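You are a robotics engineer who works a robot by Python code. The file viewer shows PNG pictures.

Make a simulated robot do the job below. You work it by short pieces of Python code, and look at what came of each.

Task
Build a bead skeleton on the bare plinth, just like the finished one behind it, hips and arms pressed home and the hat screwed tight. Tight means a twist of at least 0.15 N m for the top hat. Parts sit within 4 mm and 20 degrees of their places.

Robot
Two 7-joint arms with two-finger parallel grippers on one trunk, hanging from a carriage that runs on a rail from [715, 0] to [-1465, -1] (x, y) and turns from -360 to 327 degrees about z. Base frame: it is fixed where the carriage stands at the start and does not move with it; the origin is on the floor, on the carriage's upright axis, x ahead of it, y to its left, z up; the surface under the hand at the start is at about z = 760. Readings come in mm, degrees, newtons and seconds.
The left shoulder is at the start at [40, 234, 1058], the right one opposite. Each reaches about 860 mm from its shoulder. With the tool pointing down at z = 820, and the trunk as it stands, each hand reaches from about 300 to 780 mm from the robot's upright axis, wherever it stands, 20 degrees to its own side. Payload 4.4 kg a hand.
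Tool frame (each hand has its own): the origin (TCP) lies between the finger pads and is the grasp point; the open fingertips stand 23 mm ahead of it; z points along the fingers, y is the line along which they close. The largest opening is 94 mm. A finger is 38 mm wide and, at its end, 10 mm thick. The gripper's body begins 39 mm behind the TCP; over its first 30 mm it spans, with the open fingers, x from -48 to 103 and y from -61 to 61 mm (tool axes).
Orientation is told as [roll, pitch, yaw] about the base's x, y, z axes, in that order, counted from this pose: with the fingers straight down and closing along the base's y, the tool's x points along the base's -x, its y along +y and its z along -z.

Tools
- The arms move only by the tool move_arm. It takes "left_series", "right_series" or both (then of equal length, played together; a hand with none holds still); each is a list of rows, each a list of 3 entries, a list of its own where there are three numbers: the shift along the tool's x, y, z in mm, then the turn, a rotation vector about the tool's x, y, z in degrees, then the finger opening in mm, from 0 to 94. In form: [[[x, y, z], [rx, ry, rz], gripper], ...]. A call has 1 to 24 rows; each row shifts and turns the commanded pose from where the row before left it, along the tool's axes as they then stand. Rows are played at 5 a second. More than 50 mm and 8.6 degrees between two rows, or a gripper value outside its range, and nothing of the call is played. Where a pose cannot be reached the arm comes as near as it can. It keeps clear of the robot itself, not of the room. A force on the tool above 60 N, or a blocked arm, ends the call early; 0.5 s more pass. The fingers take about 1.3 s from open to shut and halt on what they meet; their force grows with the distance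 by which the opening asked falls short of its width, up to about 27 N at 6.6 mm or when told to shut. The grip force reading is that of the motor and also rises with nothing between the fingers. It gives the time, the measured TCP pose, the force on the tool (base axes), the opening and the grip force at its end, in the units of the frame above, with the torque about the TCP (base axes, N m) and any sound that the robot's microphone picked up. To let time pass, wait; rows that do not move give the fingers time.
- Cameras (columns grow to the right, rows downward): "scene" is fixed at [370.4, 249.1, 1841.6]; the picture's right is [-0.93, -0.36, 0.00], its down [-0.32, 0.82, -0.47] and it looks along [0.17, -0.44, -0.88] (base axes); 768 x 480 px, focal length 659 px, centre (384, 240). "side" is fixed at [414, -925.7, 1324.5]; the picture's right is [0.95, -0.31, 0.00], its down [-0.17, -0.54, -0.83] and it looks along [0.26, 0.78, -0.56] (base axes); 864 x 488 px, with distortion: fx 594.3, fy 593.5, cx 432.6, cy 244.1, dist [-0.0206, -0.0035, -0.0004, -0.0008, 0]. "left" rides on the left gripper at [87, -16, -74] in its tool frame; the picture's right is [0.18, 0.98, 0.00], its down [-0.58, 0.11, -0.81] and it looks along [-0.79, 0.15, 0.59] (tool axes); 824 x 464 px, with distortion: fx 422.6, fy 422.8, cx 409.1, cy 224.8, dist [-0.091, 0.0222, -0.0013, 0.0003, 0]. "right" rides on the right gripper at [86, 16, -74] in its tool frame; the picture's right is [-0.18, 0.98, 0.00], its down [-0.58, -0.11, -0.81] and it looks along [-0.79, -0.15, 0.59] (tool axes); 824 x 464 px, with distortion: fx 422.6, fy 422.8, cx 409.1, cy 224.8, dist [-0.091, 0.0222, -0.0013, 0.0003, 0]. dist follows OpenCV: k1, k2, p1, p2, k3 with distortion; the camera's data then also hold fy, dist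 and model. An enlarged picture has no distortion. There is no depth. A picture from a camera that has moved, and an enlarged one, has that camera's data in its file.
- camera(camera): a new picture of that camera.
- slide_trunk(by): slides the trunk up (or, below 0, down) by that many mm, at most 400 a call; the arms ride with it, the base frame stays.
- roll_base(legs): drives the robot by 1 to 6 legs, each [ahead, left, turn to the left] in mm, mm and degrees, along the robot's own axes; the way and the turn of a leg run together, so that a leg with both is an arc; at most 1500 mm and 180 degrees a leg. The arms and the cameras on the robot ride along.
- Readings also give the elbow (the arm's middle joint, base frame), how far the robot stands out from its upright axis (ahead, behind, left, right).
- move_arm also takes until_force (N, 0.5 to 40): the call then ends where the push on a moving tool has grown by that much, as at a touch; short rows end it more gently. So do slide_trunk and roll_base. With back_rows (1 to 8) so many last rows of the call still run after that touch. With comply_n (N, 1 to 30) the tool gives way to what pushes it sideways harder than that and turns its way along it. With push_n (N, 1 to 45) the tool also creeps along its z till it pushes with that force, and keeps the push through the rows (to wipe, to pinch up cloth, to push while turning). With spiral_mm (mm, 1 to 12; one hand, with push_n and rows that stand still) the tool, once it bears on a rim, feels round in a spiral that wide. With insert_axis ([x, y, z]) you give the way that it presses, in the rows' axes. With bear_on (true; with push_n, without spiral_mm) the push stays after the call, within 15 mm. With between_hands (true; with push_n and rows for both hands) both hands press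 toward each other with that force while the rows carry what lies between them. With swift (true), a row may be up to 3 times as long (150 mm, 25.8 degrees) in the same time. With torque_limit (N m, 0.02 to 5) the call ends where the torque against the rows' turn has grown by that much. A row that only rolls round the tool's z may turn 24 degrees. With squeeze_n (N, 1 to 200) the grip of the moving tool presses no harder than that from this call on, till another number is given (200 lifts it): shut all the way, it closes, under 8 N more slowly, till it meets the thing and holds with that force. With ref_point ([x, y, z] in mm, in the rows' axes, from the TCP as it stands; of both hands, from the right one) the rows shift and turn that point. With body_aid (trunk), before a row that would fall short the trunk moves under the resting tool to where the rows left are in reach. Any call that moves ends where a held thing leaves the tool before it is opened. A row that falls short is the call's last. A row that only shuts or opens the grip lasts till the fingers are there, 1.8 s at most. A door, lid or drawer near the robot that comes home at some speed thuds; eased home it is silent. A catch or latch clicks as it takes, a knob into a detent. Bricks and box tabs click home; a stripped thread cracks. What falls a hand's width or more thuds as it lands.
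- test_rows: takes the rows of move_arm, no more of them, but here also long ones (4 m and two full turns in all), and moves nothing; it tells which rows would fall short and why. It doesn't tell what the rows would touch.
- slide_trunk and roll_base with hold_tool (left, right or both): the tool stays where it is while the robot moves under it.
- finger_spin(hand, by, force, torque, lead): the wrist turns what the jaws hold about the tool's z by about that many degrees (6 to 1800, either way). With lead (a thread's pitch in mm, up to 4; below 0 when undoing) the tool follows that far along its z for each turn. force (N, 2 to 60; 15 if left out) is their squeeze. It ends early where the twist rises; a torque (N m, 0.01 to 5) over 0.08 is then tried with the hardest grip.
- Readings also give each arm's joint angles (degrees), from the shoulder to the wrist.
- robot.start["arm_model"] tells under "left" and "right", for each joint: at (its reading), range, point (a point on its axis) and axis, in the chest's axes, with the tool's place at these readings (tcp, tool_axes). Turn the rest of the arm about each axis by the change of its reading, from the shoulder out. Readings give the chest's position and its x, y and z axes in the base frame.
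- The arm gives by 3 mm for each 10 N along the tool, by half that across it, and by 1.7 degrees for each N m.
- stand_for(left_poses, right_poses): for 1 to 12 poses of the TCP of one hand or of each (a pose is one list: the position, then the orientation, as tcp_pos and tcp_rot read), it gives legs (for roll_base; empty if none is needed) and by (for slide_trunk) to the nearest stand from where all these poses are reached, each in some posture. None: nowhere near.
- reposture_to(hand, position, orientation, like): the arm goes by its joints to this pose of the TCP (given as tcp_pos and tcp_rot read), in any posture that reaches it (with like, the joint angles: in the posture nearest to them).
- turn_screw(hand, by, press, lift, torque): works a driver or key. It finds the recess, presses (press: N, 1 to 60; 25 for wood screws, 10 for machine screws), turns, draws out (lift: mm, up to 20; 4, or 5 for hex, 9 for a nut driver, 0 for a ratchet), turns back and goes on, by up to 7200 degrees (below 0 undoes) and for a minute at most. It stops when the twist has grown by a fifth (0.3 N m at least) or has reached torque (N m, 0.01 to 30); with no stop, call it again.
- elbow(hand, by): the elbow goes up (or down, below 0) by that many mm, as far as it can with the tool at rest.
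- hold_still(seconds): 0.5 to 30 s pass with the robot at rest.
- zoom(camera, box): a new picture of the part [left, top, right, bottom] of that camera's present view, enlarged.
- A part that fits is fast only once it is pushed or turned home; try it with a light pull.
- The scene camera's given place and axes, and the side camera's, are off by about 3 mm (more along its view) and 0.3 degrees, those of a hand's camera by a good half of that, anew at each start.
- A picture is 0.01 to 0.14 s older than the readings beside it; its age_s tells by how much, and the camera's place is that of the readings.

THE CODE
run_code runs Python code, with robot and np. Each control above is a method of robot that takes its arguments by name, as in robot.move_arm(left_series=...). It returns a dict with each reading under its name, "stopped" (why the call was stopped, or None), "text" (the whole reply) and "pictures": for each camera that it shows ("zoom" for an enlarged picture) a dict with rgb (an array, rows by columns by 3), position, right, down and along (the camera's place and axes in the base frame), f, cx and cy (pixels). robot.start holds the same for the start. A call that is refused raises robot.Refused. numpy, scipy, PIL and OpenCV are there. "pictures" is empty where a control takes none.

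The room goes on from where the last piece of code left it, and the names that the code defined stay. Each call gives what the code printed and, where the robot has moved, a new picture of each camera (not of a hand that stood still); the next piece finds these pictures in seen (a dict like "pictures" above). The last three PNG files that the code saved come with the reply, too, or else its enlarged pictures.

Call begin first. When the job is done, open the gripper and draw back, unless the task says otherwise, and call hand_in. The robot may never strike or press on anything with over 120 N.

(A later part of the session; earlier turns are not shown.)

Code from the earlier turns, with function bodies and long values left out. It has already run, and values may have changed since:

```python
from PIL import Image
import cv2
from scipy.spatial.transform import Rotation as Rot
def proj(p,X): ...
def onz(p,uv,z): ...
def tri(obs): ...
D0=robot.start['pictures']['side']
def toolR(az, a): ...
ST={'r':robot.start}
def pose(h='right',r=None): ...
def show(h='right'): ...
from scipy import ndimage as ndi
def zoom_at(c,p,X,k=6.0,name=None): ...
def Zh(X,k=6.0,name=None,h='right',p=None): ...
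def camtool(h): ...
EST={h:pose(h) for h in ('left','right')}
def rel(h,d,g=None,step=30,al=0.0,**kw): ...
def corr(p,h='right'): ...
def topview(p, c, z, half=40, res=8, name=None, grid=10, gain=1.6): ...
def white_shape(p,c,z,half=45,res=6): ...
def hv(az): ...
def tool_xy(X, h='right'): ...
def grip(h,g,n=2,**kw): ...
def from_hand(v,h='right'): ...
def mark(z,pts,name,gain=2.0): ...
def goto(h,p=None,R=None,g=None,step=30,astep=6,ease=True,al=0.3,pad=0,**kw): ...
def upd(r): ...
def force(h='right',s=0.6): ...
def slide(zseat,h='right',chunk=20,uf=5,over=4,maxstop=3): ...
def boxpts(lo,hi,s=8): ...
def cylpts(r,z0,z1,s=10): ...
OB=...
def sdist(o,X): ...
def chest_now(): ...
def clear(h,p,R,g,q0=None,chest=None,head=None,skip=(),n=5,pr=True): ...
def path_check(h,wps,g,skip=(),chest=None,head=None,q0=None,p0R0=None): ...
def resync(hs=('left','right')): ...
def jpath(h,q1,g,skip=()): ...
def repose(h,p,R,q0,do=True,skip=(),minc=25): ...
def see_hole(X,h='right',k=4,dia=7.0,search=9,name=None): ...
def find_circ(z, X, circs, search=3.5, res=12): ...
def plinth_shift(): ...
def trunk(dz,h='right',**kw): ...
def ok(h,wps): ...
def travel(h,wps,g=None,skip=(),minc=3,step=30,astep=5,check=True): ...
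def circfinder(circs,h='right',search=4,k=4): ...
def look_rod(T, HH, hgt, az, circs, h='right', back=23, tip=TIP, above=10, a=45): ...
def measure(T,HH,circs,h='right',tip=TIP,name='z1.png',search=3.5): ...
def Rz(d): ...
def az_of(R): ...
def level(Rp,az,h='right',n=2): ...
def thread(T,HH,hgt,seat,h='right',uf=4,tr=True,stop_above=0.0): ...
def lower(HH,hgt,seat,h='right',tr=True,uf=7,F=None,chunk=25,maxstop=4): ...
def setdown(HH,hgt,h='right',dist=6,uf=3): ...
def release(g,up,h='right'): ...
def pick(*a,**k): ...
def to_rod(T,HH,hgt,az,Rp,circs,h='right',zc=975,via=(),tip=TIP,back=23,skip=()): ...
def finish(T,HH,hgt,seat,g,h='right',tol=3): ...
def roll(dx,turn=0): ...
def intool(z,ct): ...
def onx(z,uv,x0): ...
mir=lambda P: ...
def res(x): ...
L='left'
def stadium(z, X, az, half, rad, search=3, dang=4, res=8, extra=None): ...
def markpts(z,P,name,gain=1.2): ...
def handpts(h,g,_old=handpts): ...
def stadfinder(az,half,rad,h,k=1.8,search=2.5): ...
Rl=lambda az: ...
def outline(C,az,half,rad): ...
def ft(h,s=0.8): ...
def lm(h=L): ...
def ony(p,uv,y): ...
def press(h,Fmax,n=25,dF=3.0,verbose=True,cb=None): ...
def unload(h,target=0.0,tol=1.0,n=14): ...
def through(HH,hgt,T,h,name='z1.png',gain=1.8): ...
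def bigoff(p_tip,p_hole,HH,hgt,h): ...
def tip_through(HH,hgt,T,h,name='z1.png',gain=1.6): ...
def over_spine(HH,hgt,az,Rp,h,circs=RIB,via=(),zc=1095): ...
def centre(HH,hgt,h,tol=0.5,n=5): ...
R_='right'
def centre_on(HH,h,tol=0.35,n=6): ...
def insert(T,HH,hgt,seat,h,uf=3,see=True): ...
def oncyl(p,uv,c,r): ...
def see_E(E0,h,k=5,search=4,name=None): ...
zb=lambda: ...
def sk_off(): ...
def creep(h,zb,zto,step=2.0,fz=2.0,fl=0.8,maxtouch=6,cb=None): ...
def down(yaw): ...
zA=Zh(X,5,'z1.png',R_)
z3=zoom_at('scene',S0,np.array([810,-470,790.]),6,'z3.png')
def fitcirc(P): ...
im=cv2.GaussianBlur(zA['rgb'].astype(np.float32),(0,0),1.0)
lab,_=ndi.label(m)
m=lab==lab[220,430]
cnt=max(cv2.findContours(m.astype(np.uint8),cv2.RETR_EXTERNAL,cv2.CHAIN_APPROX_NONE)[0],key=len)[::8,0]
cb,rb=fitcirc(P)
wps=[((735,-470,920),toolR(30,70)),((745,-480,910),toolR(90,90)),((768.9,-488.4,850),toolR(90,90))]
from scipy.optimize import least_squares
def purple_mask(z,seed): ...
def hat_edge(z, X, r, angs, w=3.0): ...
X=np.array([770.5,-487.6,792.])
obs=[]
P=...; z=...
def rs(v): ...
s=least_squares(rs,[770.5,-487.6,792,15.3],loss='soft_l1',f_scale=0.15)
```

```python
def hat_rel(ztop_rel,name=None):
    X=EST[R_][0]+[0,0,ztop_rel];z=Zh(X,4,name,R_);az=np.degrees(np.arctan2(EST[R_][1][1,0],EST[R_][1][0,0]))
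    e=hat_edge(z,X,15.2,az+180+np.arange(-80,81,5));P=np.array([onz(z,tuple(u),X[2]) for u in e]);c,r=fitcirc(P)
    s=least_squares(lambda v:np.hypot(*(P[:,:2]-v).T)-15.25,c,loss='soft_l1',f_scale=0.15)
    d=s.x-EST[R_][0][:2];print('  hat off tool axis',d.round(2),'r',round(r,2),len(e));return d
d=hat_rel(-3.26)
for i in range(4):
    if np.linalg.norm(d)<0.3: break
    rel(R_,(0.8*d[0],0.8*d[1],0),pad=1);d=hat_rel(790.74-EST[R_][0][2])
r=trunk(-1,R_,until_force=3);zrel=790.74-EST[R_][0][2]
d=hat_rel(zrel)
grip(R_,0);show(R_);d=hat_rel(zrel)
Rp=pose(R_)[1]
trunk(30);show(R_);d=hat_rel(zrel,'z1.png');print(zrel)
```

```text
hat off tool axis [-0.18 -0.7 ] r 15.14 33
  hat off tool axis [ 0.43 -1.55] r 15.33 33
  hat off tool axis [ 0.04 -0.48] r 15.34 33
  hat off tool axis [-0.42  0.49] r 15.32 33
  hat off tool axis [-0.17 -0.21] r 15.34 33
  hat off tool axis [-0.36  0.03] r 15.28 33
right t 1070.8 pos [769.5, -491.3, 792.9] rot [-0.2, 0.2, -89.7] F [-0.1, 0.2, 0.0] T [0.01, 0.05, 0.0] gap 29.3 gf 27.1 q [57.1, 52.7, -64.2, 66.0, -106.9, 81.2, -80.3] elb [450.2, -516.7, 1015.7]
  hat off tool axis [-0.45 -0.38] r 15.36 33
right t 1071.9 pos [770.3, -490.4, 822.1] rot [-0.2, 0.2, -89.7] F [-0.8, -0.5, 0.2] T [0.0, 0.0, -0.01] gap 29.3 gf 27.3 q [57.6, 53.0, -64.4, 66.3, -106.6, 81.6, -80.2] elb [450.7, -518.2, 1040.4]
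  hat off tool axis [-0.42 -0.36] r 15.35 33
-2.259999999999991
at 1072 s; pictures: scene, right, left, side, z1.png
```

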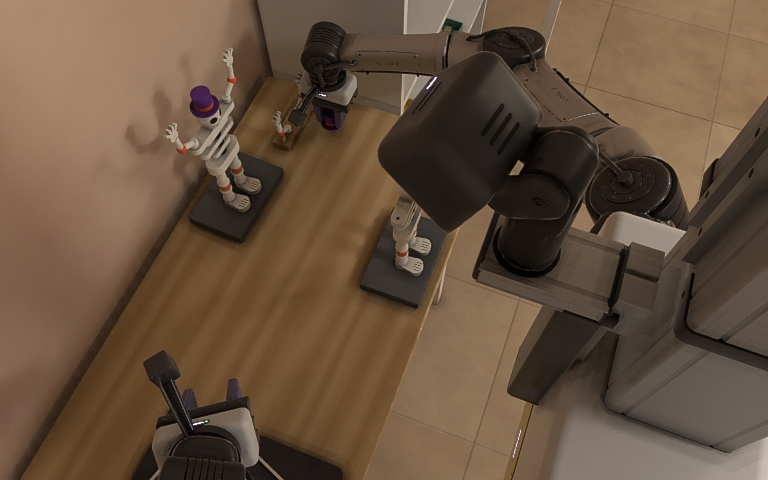

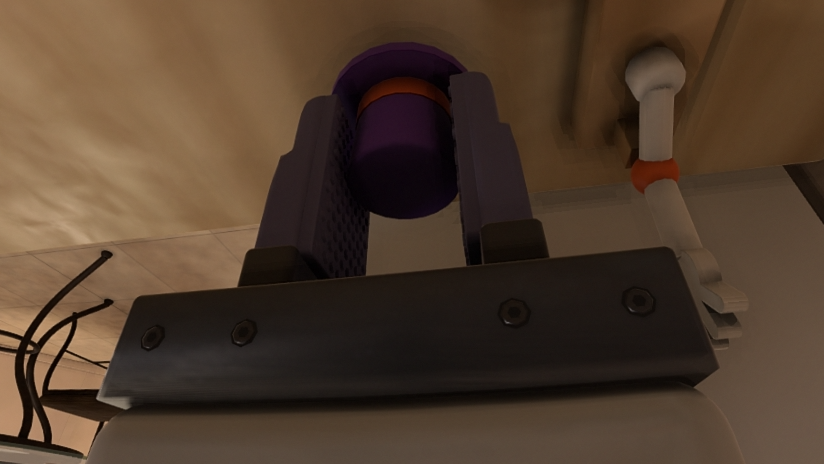

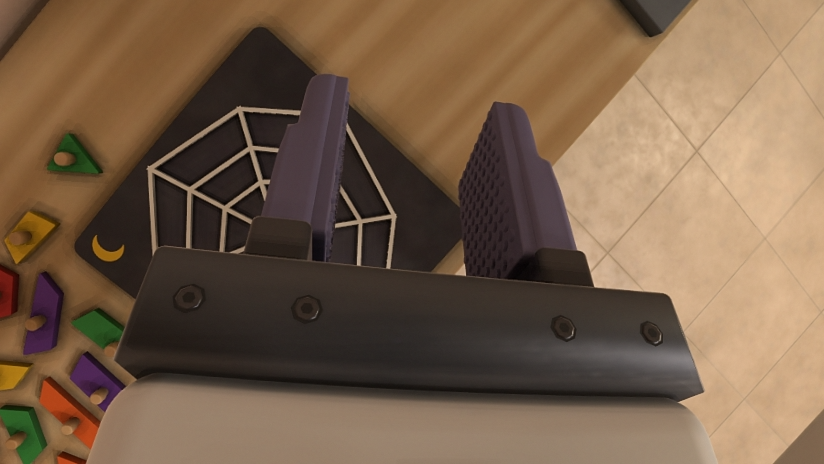

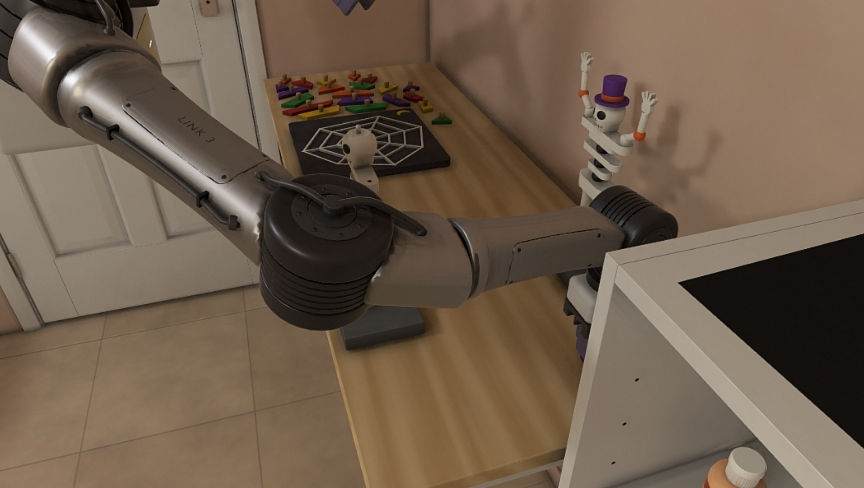

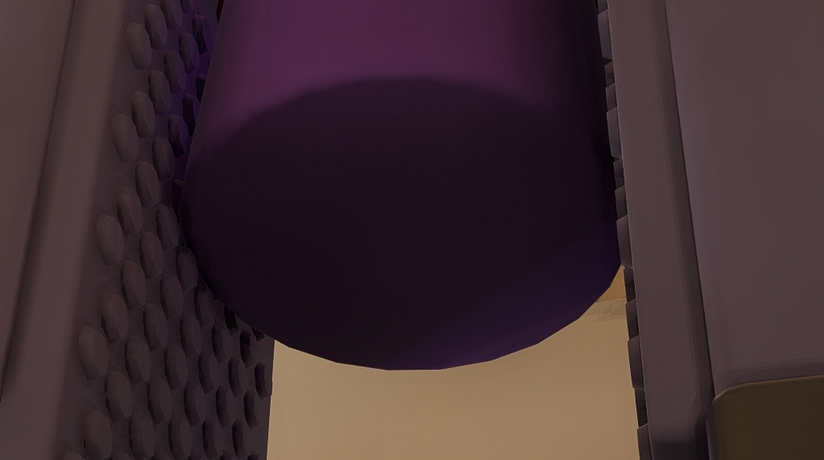

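```python
del OB['hat']
ch,hd=chest_now();q0=np.array(ST['r'][R_+'_joint angles']);print(ch)
for bx in (20,72,130):
  for cz in (1250,1330,1400):
    c2=np.array([bx,0,cz]);q=q0.copy();P0=EST[R_][0]+(c2-ch)
    for s in np.linspace(0,1,10):
        q,e,Lc=clear(R_,P0*(1-s)+s*np.array([531.5,-265.7,1073]),toolR(90,90),30,q,c2,hd,('spine','head'),pr=False)
    print(bx,cz,q.round(0),round(e,1),Lc[:3])
```

```text
[ 195.1   -0.1 1163.7]
20 1250 [  68.   48.  -62.  106. -101.  104.  -38.] 0.0 [(57, 'fing', 'skel'), (119, 'body', 'skel'), (145, 'cam', 'skel')]
20 1330 [  61.   48.  -65.  104. -108.   96.  -40.] 0.0 [(57, 'fing', 'skel'), (119, 'body', 'skel'), (145, 'cam', 'skel')]
20 1400 [  55.   47.  -68.  100. -114.   90.  -42.] 0.0 [(57, 'fing', 'skel'), (119, 'body', 'skel'), (145, 'cam', 'skel')]
72 1250 [ 65.  53. -61. 117. -99. 104. -32.] 0.0 [(57, 'fing', 'skel'), (119, 'body', 'skel'), (145, 'cam', 'skel')]
72 1330 [  58.   53.  -65.  115. -108.   96.  -34.] 0.0 [(57, 'fing', 'skel'), (119, 'body', 'skel'), (145, 'cam', 'skel')]
72 1400 [  52.   52.  -68.  110. -114.   89.  -36.] 0.0 [(57, 'fing', 'skel'), (119, 'body', 'skel'), (145, 'cam', 'skel')]
130 1250 [ 63.  59. -61. 128. -97. 103. -25.] 0.0 [(57, 'fing', 'skel'), (119, 'body', 'skel'), (145, 'cam', 'skel')]
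130 1330 [  55.   59.  -65.  126. -108.   95.  -28.] 0.0 [(57, 'fing', 'skel'), (119, 'body', 'skel'), (145, 'cam', 'skel')]
130 1400 [  48.   57.  -68.  121. -116.   89.  -30.] 0.0 [(57, 'fing', 'skel'), (119, 'body', 'skel'), (145, 'cam', 'skel')]
at 1072 s; pictures: none, as the robot has not moved
```

```python
trunk(60)
P=EST[R_][0]
travel(R_,[((725,-460,P[2]+20),toolR(90,90))],step=20)
trunk(80)
travel(R_,[((690,-400,1110),toolR(90,90))],step=22)
roll(-95)
travel(R_,[((531.5,-265.7,1110),toolR(180,90))],step=22)
show(R_);show(L)
d=hat_rel(zrel)
z2=zoom_at('side',D0,np.array([535,-266,1055.]),5,'z2.png')
```

```text
clear [(43, 'cam-model'), (46, 'fore-cab'), (50, 'wrist-cab'), (64, 'body-cab')]
  clear [(80, 'cam-model'), (82, 'body-model'), (93, 'body-cab'), (100, 'wrist-model')]
  base [102.2, -1.5, -0.2] [99.5, 0.1, 1305.0]
  clear [(46, 'fing-spine'), (55, 'fing-head'), (94, 'fing-skel'), (108, 'body-spine')]
right t 1083.4 pos [531.4, -264.4, 1110.1] rot [-0.1, 0.1, -0.2] F [-0.2, -0.3, -0.6] T [0.03, -0.04, 0.0] gap 29.3 gf 26.4 q [64.2, 56.3, -64.2, 122.1, -99.9, 100.8, -118.3] elb [352.3, -531.3, 1216.8]
left t 1083.4 pos [521.9, 150.0, 1241.1] rot [0.3, 45.1, 125.1] F [-0.2, -0.2, 0.0] T [0.0, 0.01, -0.02] gap 39.7 gf 0.1 q [71.1, 57.8, -57.2, 136.7, -101.5, 66.6, 22.8] elb [354.3, 535.2, 1253.1]
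  hat off tool axis [ 0.25 -0.44] r 15.3 33
at 1083 s; pictures: scene, right, left, side, z2.png
```

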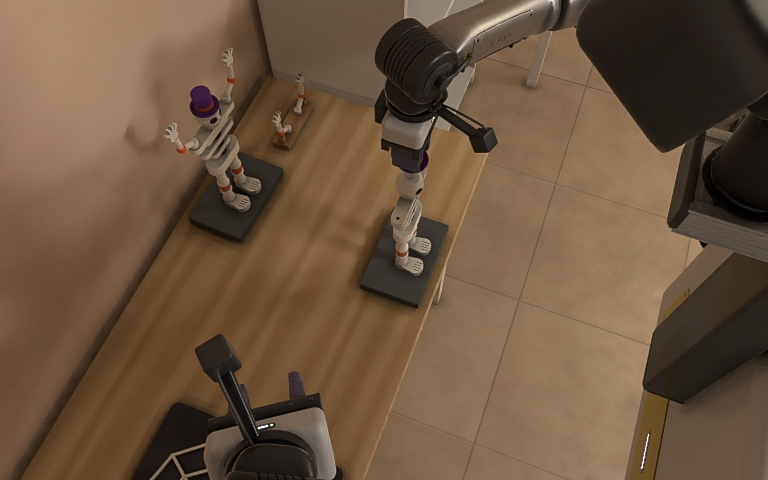

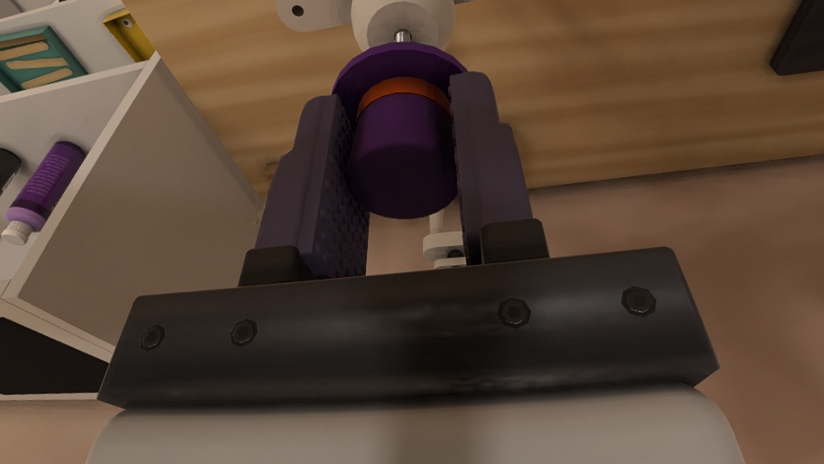

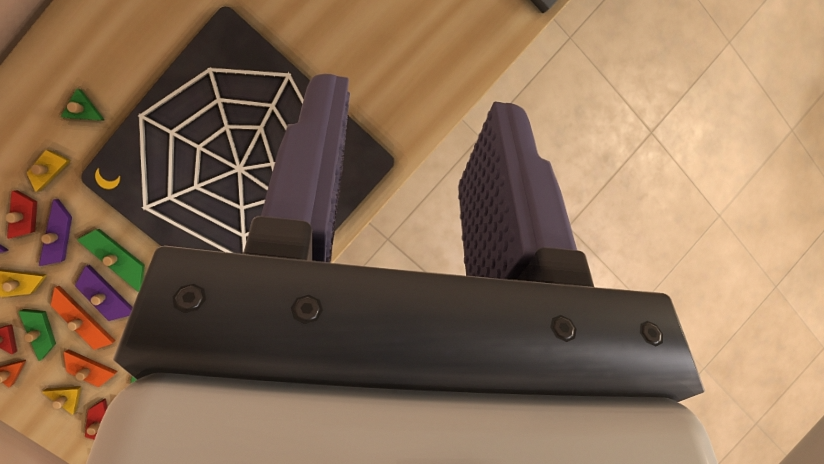

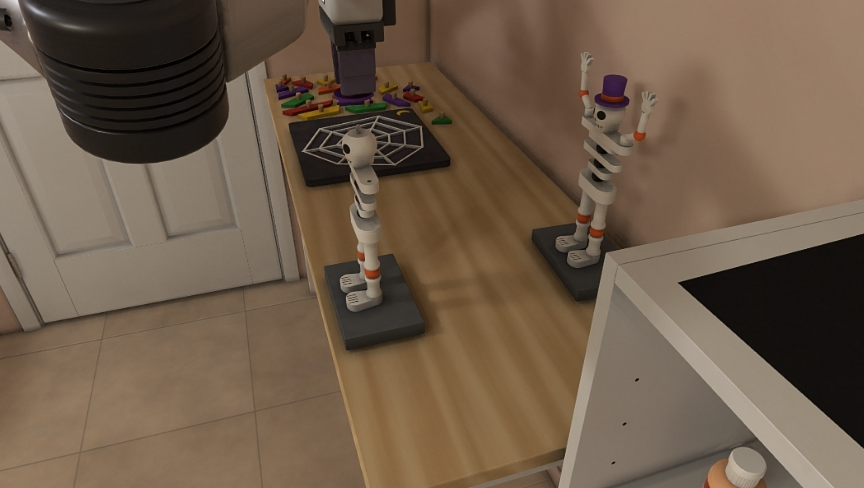

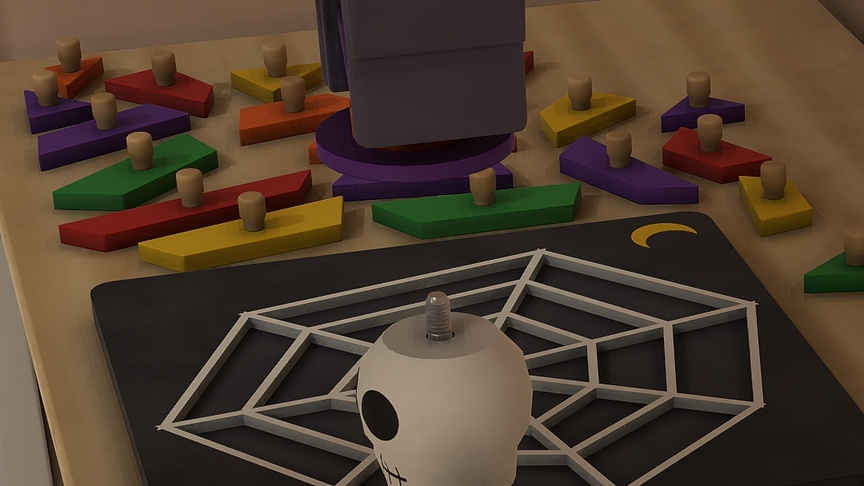

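```python
Rd=toolR(180,90)
for i in range(2):
    EST[R_]=(EST[R_][0],pose(R_)[1]);e=np.degrees(Rot.from_matrix(Rd@EST[R_][1].T).as_rotvec());print(e)
    if np.linalg.norm(e[:2])<0.2: break
    goto(R_,None,Rd,pad=1,al=0.0)
T0=np.array([531.5,-265.7,1040.])
z=Zh(T0-[0,0,4],6,None,R_)
Tt,sc=find_circ(z,T0,[(1.9,0,1)],3);print('tip',Tt,sc,Tt-EST[R_][0])
Sk,sc=find_circ(z,T0-[0,0,9],[(14,0,1)],3);print('skull top',Sk,sc,Sk-EST[R_][0])
mark(z,[(Tt,3.8,(255,0,0)),(Sk,28,(0,255,0))],'z1.png',1.3)
zt=zoom_at('side',D0,np.array([535,-266,1040.]),8,'z2.png')
```

```text
[ 0.1 -0.1  0.2]
tip [ 528.5  -265.28 1040.  ] 4.384274959564209 [ -2.97  -0.04 -70.03]
skull top [ 531.92 -266.87 1031.  ] 5.865107536315918 [  0.45  -1.62 -79.03]
at 1083 s; pictures: z1.png, z2.png
```

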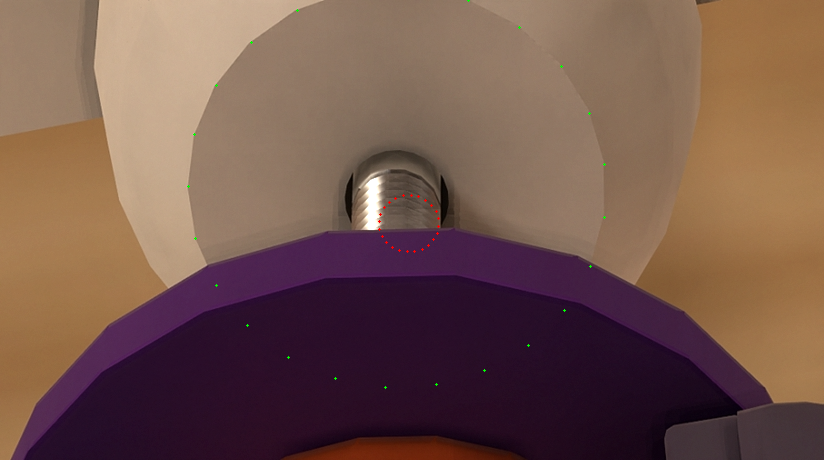

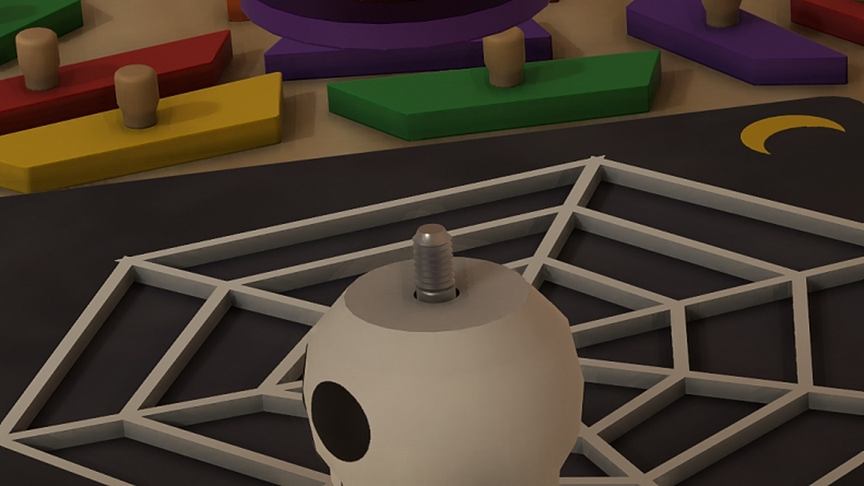

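```python
tipuv=(430.5,228.0);TS=ony(zt,tipuv,-265.7);print('tip in side frame',TS, ony(zt,(436.5,294.5),-265.7))
E,sc=see_E(np.array([531.,-316,992.]),R_,k=4);print(E,sc);offH=Sk-E;print(offH)
hoff=np.array([0.25,-0.44])
def hat_off():
    E2,sc=see_E(E,R_,k=4);d=(E2+offH-EST[R_][0])[:2]-hoff;print('  axis off hat',d.round(2),round(sc,1));return d
d=hat_off();rel(R_,(d[0],d[1],0),pad=1);hat_off()
hb=lambda: EST[R_][0][2]-33
r=trunk(1046-hb(),R_,until_force=3);show(R_);d=hat_off()
zb2=zoom_at('side',D0,np.array([535,-266,1040.]),8,None)
o=np.clip(zb2['rgb']*1.8,0,255).astype(np.uint8)
a=np.linspace(0,2*np.pi,48,endpoint=False)
for dz,col in ((0,(0,255,0)),(4,(0,255,255))):
    for u in proj(zb2,np.array([TS[0],TS[1],TS[2]+hb()-1040+dz])+np.c_[np.cos(a),np.sin(a),0*a]*23): cv2.circle(o,(int(round(u[0])),int(round(u[1]))),1,col,-1)
Image.fromarray(o).save('z2.png')
```

```text
tip in side frame [ 535.08 -265.7  1042.34] [ 535.23 -265.7  1031.6 ]
[ 531. -317.  992.] 24.119125366210938
[ 0.92 50.13 39.  ]
  axis off hat [ 0.2  -1.18] 25.1
  axis off hat [ 0.08 -0.33] 24.6
right t 1086.2 pos [531.1, -265.6, 1080.2] rot [-0.1, 0.0, -0.3] F [-0.9, 0.1, -0.1] T [0.0, -0.02, -0.03] gap 29.3 gf 27.0 q [64.9, 56.8, -65.1, 122.2, -99.6, 100.2, -118.3] elb [353.7, -532.4, 1191.4]
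  axis off hat [0.42 0.58] 24.8
at 1086 s; pictures: scene, right, left, side, z2.png
```

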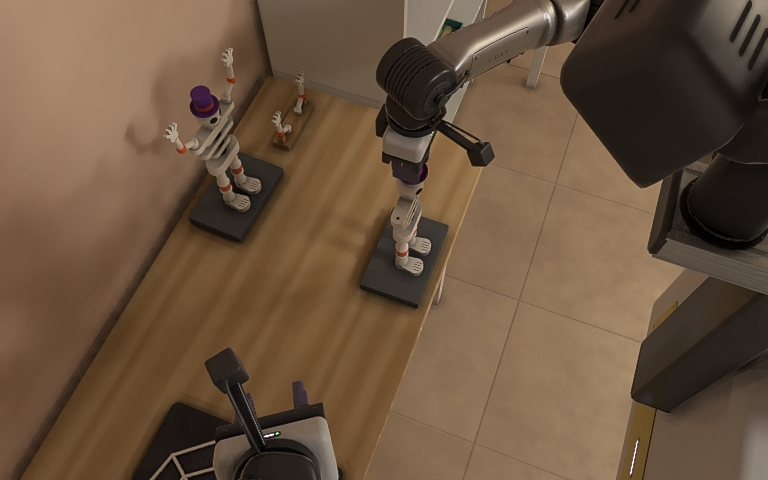

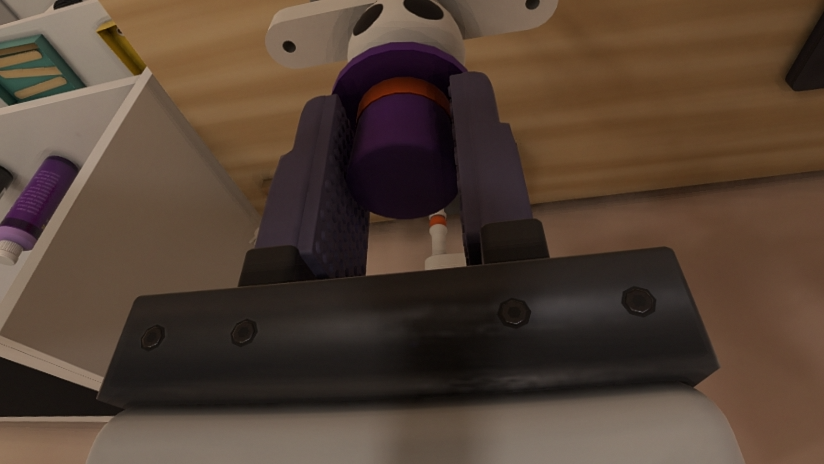

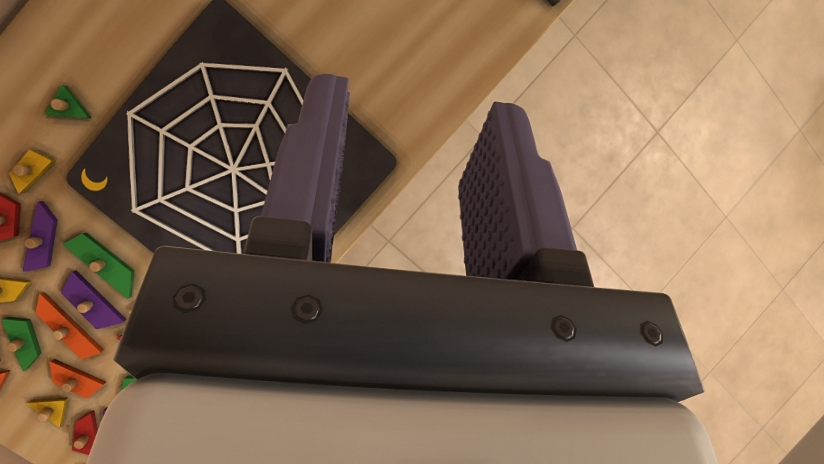

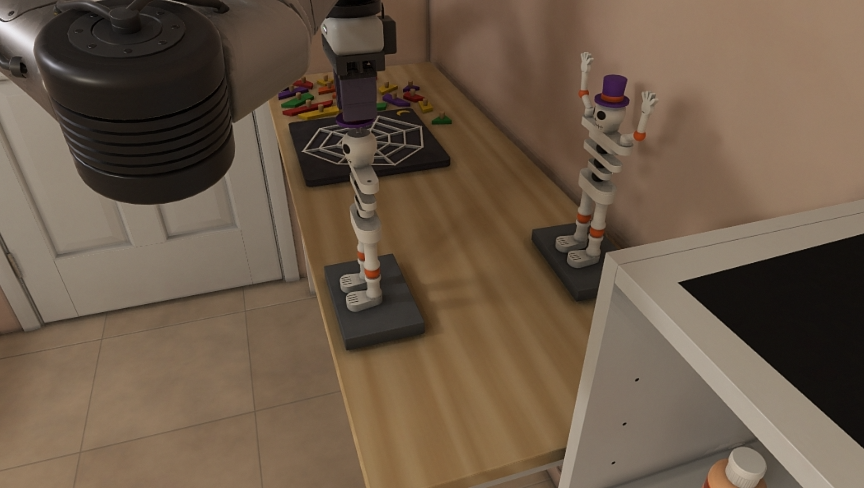

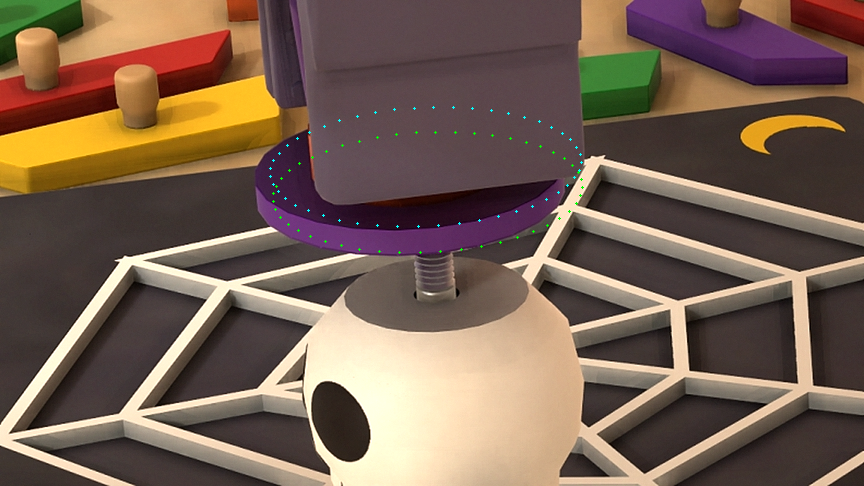

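```python
def brim_side(name=None):
    z=zoom_at('side',D0,np.array([535,-266,1040.]),8,None)
    X=np.array([TS[0]-1,TS[1],TS[2]+hb()-1040])
    for k in range(2):
        e=hat_edge(z,X,22.85,np.arange(-185,-14,3),w=4.0 if k==0 else 2.0);P=np.array([onz(z,tuple(u),X[2]) for u in e])
        s=least_squares(lambda v:np.hypot(*(P[:,:2]-v).T)-22.85,X[:2],loss='soft_l1',f_scale=0.15);X[:2]=s.x
    v=(TS-z['position'])[:2];v/=np.linalg.norm(v);n=np.array([v[1],-v[0]]);d=X[:2]-TS[:2]
    print('  brim: across view',round(d@n,2),'along view',round(d@v,2),len(e),round(np.median(abs(s.fun)),2))
    if name:
        o=np.clip(z['rgb']*1.8,0,255).astype(np.uint8)
        for u in e: cv2.circle(o,(int(round(u[0])),int(round(u[1]))),1,(0,255,0),-1)
        Image.fromarray(o).save(name)
    return d@n,d@v
brim_side('z1.png')
for yaw in (90,0,90,180):
    goto(R_,None,toolR(yaw,90),astep=8,al=0.0,pad=2);print(yaw,pose(R_)[0],ST['r']['right_joint angles']);brim_side('z2.png' if yaw==0 else ('z3.png' if yaw==90 else None))
```

```text
brim: across view -2.72 along view -0.51 15 0.1
90 [ 531.3 -267.5 1079. ] [60.7, 55.8, -59.9, 122.2, -101.1, 102.6, -29.7]
  brim: across view 0.14 along view -0.07 22 0.1
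0 [ 530.8 -264.5 1079.6] [60.0, 55.3, -59.0, 122.2, -101.3, 103.5, 60.6]
  brim: across view 2.31 along view -1.09 21 0.07
90 [ 531.7 -266.  1080.2] [64.1, 56.6, -64.0, 122.3, -100.1, 100.5, -28.8]
  brim: across view -0.14 along view 2.65 16 0.09
180 [ 530.6 -266.  1078.2] [66.3, 57.3, -67.1, 122.2, -99.2, 98.5, -118.9]
  brim: across view -2.27 along view -2.36 19 0.16
at 1099 s; pictures: scene, side, z1.png, z2.png, z3.png
```

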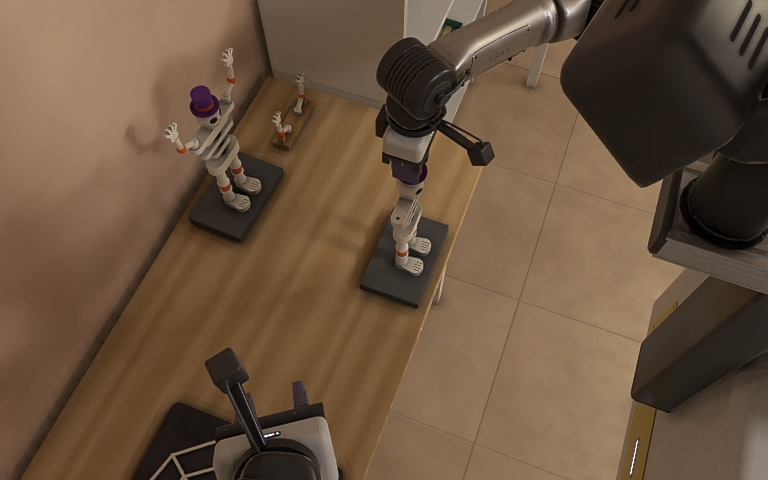

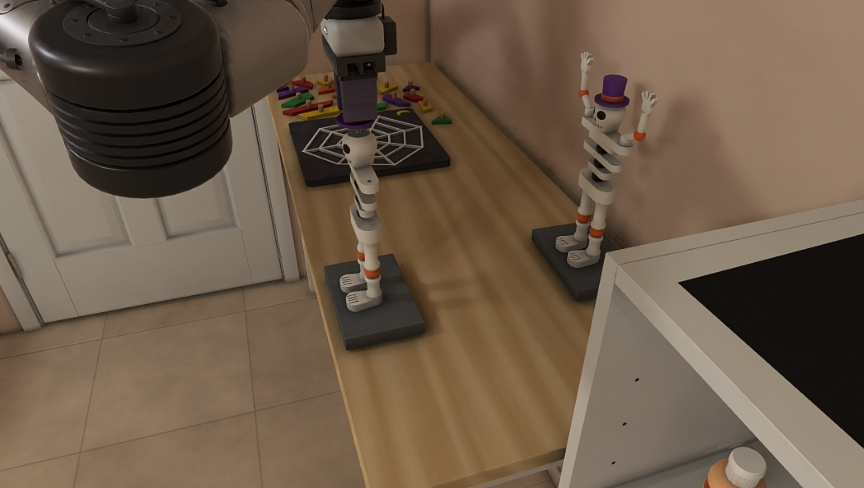

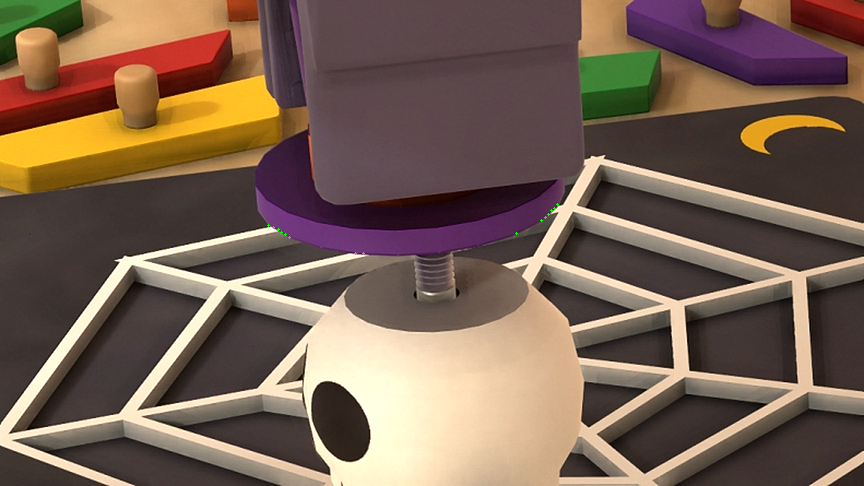

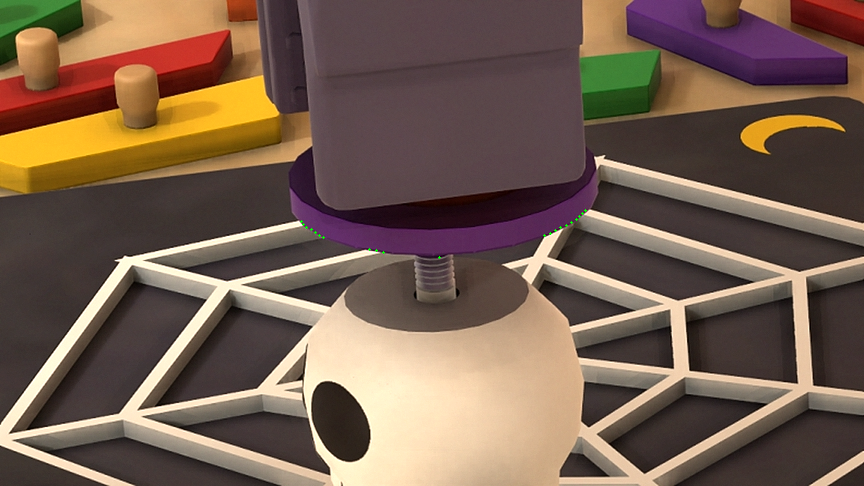

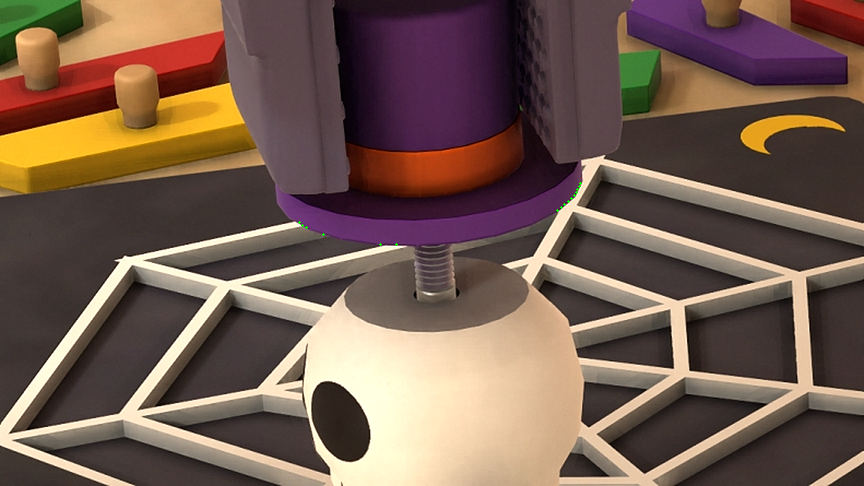

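```python
Pax=EST[R_][0].copy()
trunk(35)
wps=[((700,-385,1110),toolR(180,90)),((700,-385,930),toolR(180,90))]
travel(R_,wps,step=22)
clear(R_,(700,-385,793),toolR(180,90),40,chest=chest_now()[0]-[0,0,137],head=chest_now()[1])
trunk(805-EST[R_][0][2]);show(R_)
for i in range(2):
    EST[R_]=(EST[R_][0],pose(R_)[1]);e=np.degrees(Rot.from_matrix(Rd@EST[R_][1].T).as_rotvec());print(e)
    if np.linalg.norm(e[:2])<0.2: break
    goto(R_,None,Rd,pad=1,al=0.0)
r=trunk(-8,R_,until_force=2.5)
if not r['stopped']: r=rel(R_,(0,0,-8),step=0.7,until_force=2.0,ease=False)
print(EST[R_][0],force(R_));show(R_)
```

```text
clear [(49, 'cam-skel'), (50, 'fing-spine'), (58, 'fing-head'), (74, 'wrist-model')]
  q [  60.   44.  -73.   67. -108.   78. -159.] err 0.0 elb [ 395. -473. 1032.] [(46, 'cam', 'skel'), (47, 'fore', 'skel'), (72, 'body', 'table'), (73, 'wrist', 'model'), (76, 'cam', 'plinth')]
right t 1106.9 pos [700.5, -384.7, 805.8] rot [0.0, -0.1, -0.2] F [0.8, 1.2, -0.1] T [0.03, 0.02, 0.0] gap 29.3 gf 27.3 q [59.8, 43.6, -72.5, 66.7, -108.2, 77.8, -158.4] elb [395.1, -473.1, 1047.9]
[0.  0.1 0.2]
STOPPED: stopped in row 10 (right hand): the force on the tool changed by as much as was asked; the comm
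[ 699.86 -385.04  792.7 ] [0.07 0.13 0.17]
right t 1111.2 pos [701.6, -384.5, 793.3] rot [0.0, -0.1, -0.2] F [-1.3, -0.4, -0.8] T [0.01, -0.01, -0.01] gap 29.3 gf 27.0 q [59.4, 42.9, -72.7, 65.2, -108.4, 76.9, -159.0] elb [396.5, -466.6, 1036.5]
at 1111 s; pictures: scene, right, left, side
```

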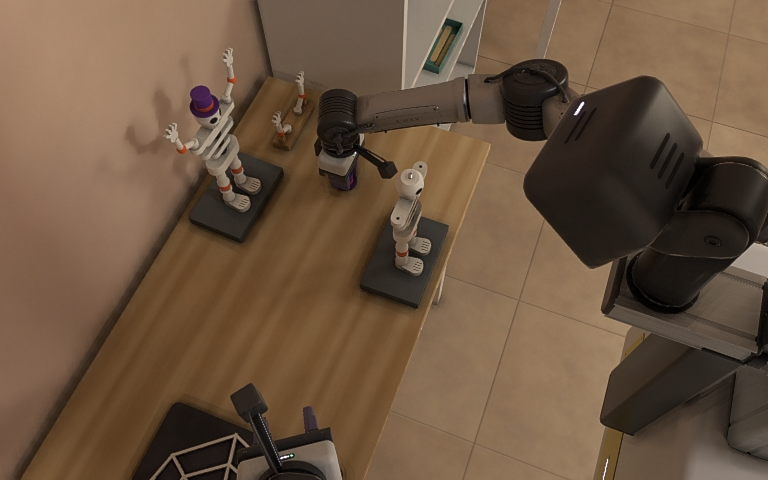

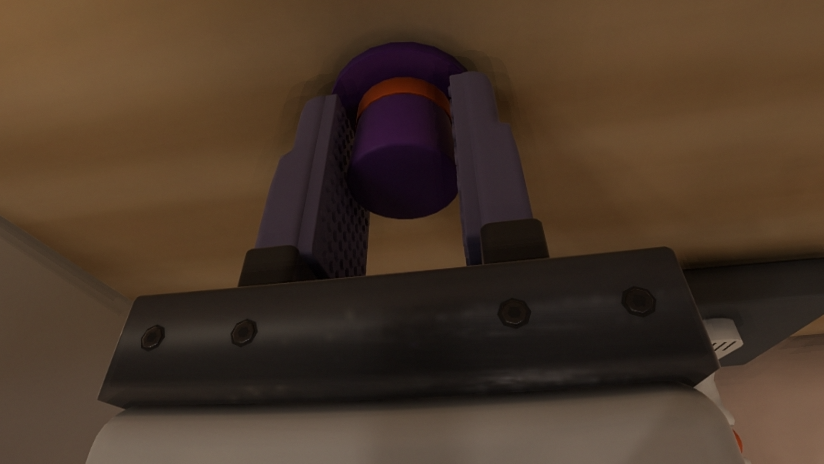

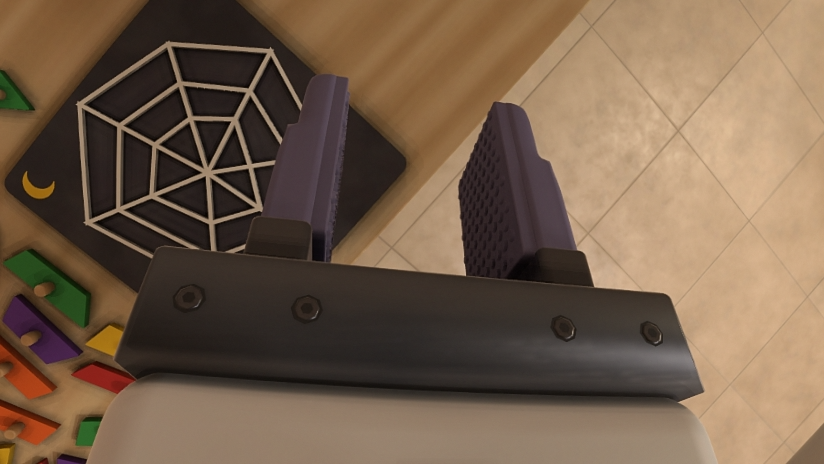

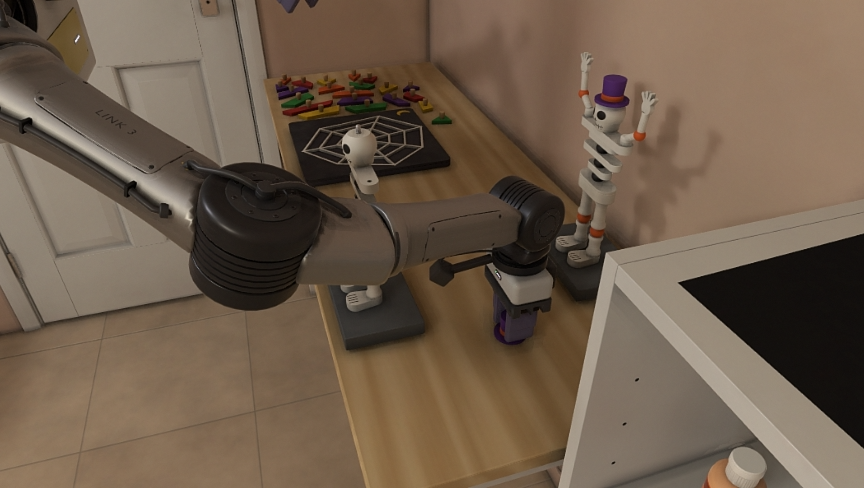

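```python
d0=hat_rel(zrel)
grip(R_,44,3);d180=hat_rel(zrel);P180=pose(R_)[0]
clear(R_,EST[R_][0],toolR(90,90),44)
goto(R_,None,toolR(90,90),astep=8,al=0.0,pad=2);d90=hat_rel(zrel);print(P180,pose(R_)[0])
A=np.array([[-1,0],[0,-1.]]);B=np.array([[0,-1],[1,0.]])
b=np.linalg.solve(A-B,d180-d90);t=d180-A@b;print('bias (tool x, left)',b,'true',t)
```

```text
hat off tool axis [ 0.35 -0.38] r 15.03 33
  hat off tool axis [ 0.12 -0.25] r 15.33 33
  q [  55.   42.  -64.   66. -114.   81.  -71.] err 0.0 elb [ 389. -464. 1019.] [(43, 'fore', 'skel'), (72, 'body', 'table'), (74, 'wrist', 'model'), (80, 'fing', 'plinth'), (82, 'body', 'plinth')]
  hat off tool axis [-2.26 -3.07] r 15.47 18
[ 701.6 -384.5  793.3] [ 700.1 -386.   792.1]
bias (tool x, left) [-2.6  -0.22] true [-2.47 -0.47]
at 1115 s; pictures: scene, right, side, 1756_zoom.png, 1759_zoom.png, 1762_zoom.png
```

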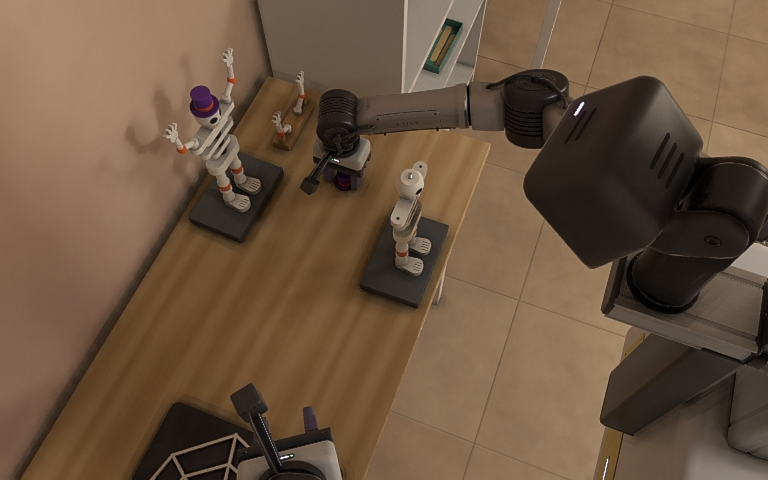

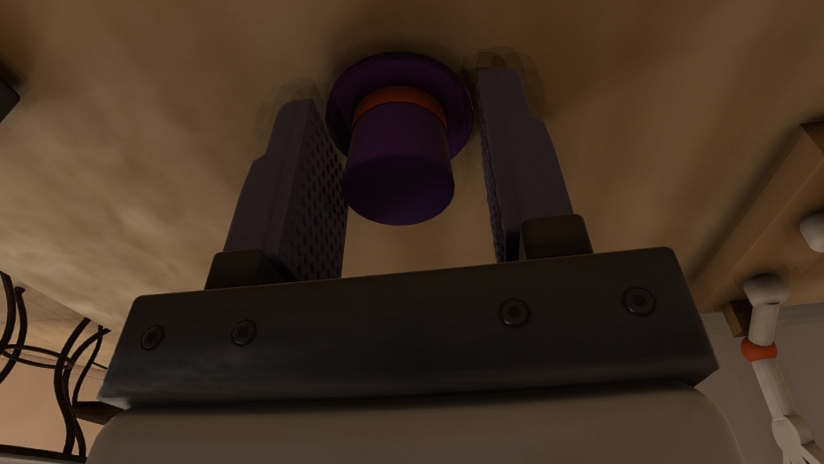

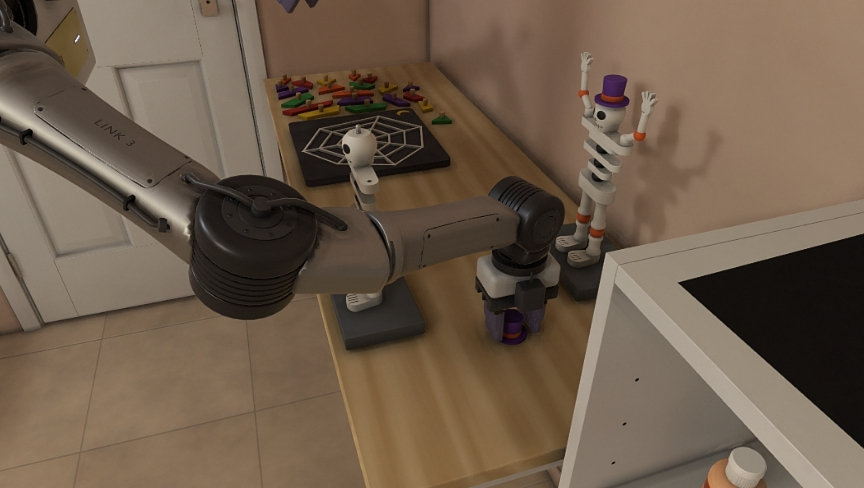

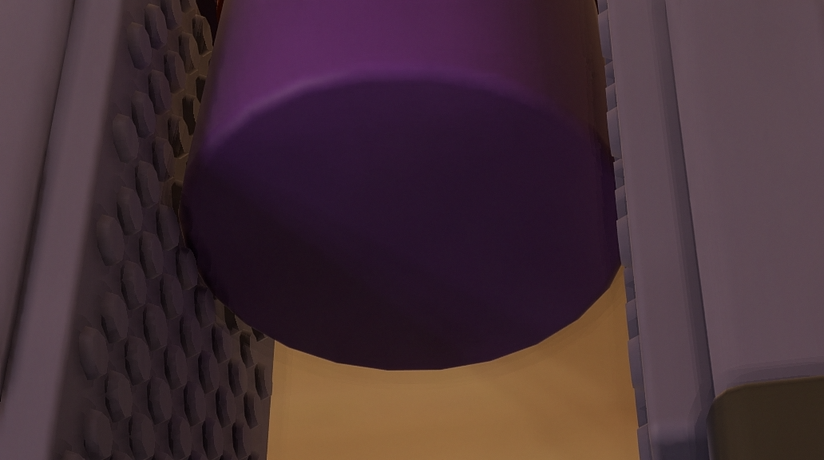

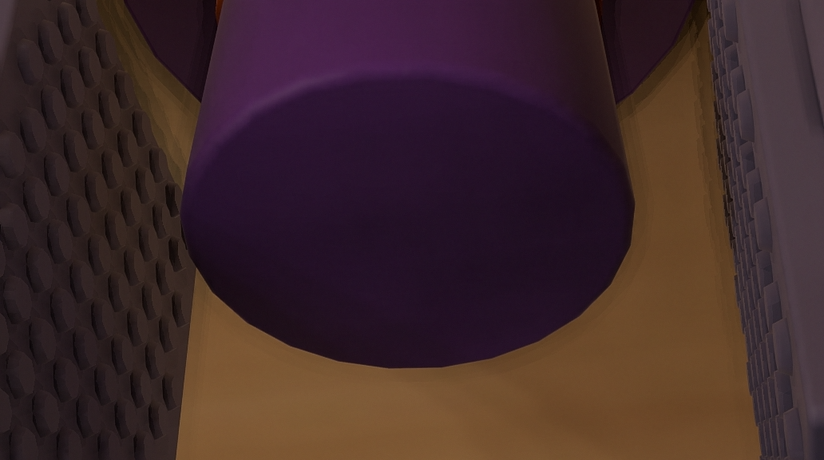

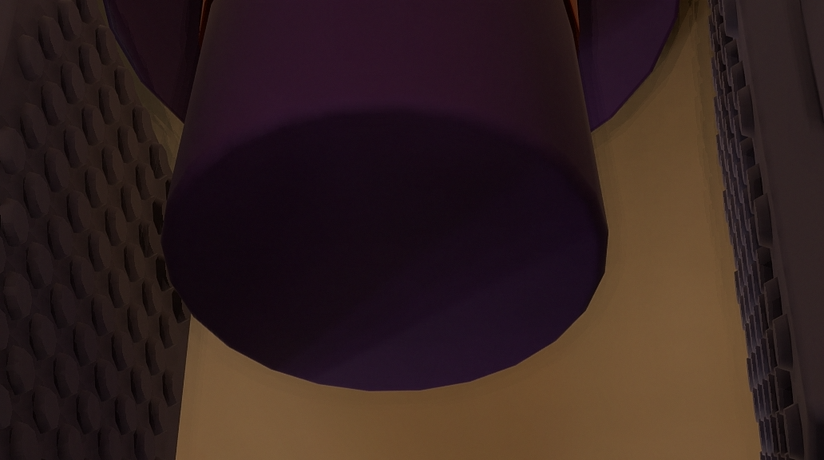

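```python
want=np.array([-0.4,-2.65])
for i in range(5):
    d=hat_rel(zrel)-want
    if abs(d[0])<0.5 and abs(d[1])<0.25: break
    rel(R_,(0.8*d[0],0.8*d[1],0),pad=1)
grip(R_,0);d=hat_rel(zrel)-want;print('gripped',d);show(R_)
trunk(1305-ST['r']['chest position'][2])
travel(R_,[((700,-385,1110),toolR(120,90)),((Pax[0],Pax[1],1110),toolR(180,90))],step=22)
r=trunk(1046-hb(),R_,until_force=3);show(R_)
brim_side()
for yaw in (90,0,90,180):
    goto(R_,None,toolR(yaw,90),astep=8,al=0.0,pad=2);print(yaw,pose(R_)[0]);brim_side('z2.png' if yaw==0 else ('z3.png' if yaw==180 else None))
```

```text
hat off tool axis [-2.24 -3.06] r 15.48 18
  hat off tool axis [-1.25 -2.76] r 15.47 30
  hat off tool axis [-0.98 -2.69] r 15.42 33
  hat off tool axis [-1.04 -2.61] r 15.42 33
  hat off tool axis [ 0.51 -2.83] r 15.39 33
  hat off tool axis [-0.48 -2.72] r 14.97 33
gripped [-0.08 -0.07]
right t 1119.3 pos [699.2, -383.6, 792.5] rot [-0.2, 0.0, -90.0] F [-0.6, 0.6, 0.7] T [-0.01, -0.06, 0.02] gap 29.3 gf 27.4 q [55.8, 42.3, -65.8, 65.9, -112.5, 79.9, -70.0] elb [390.1, -463.4, 1020.4]
  clear [(46, 'fing-spine'), (55, 'fing-head'), (77, 'wrist-model'), (84, 'body-model')]
  (pose off by [1.7 4.8 0.2] )
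right t 1129.3 pos [531.4, -270.4, 1077.8] rot [-0.2, 0.2, -0.2] F [0.7, -0.5, 0.1] T [0.02, 0.01, -0.01] gap 29.3 gf 26.7 q [64.8, 57.3, -65.4, 122.0, -99.8, 99.6, -119.0] elb [347.4, -537.2, 1193.4]
  brim: across view 0.52 along view -7.1 28 0.17
90 [ 531.5 -267.9 1077.5]
  brim: across view 0.12 along view -6.25 23 0.15
0 [ 532.5 -270.  1077.6]
  brim: across view 1.02 along view -7.28 27 0.14
90 [ 532.6 -269.7 1077.4]
  brim: across view 0.97 along view -7.08 26 0.14
180 [ 532.1 -269.5 1078. ]
  brim: across view 0.0 along view -6.89 28 0.16
at 1142 s; pictures: scene, right, left, side, z2.png, z3.png
```

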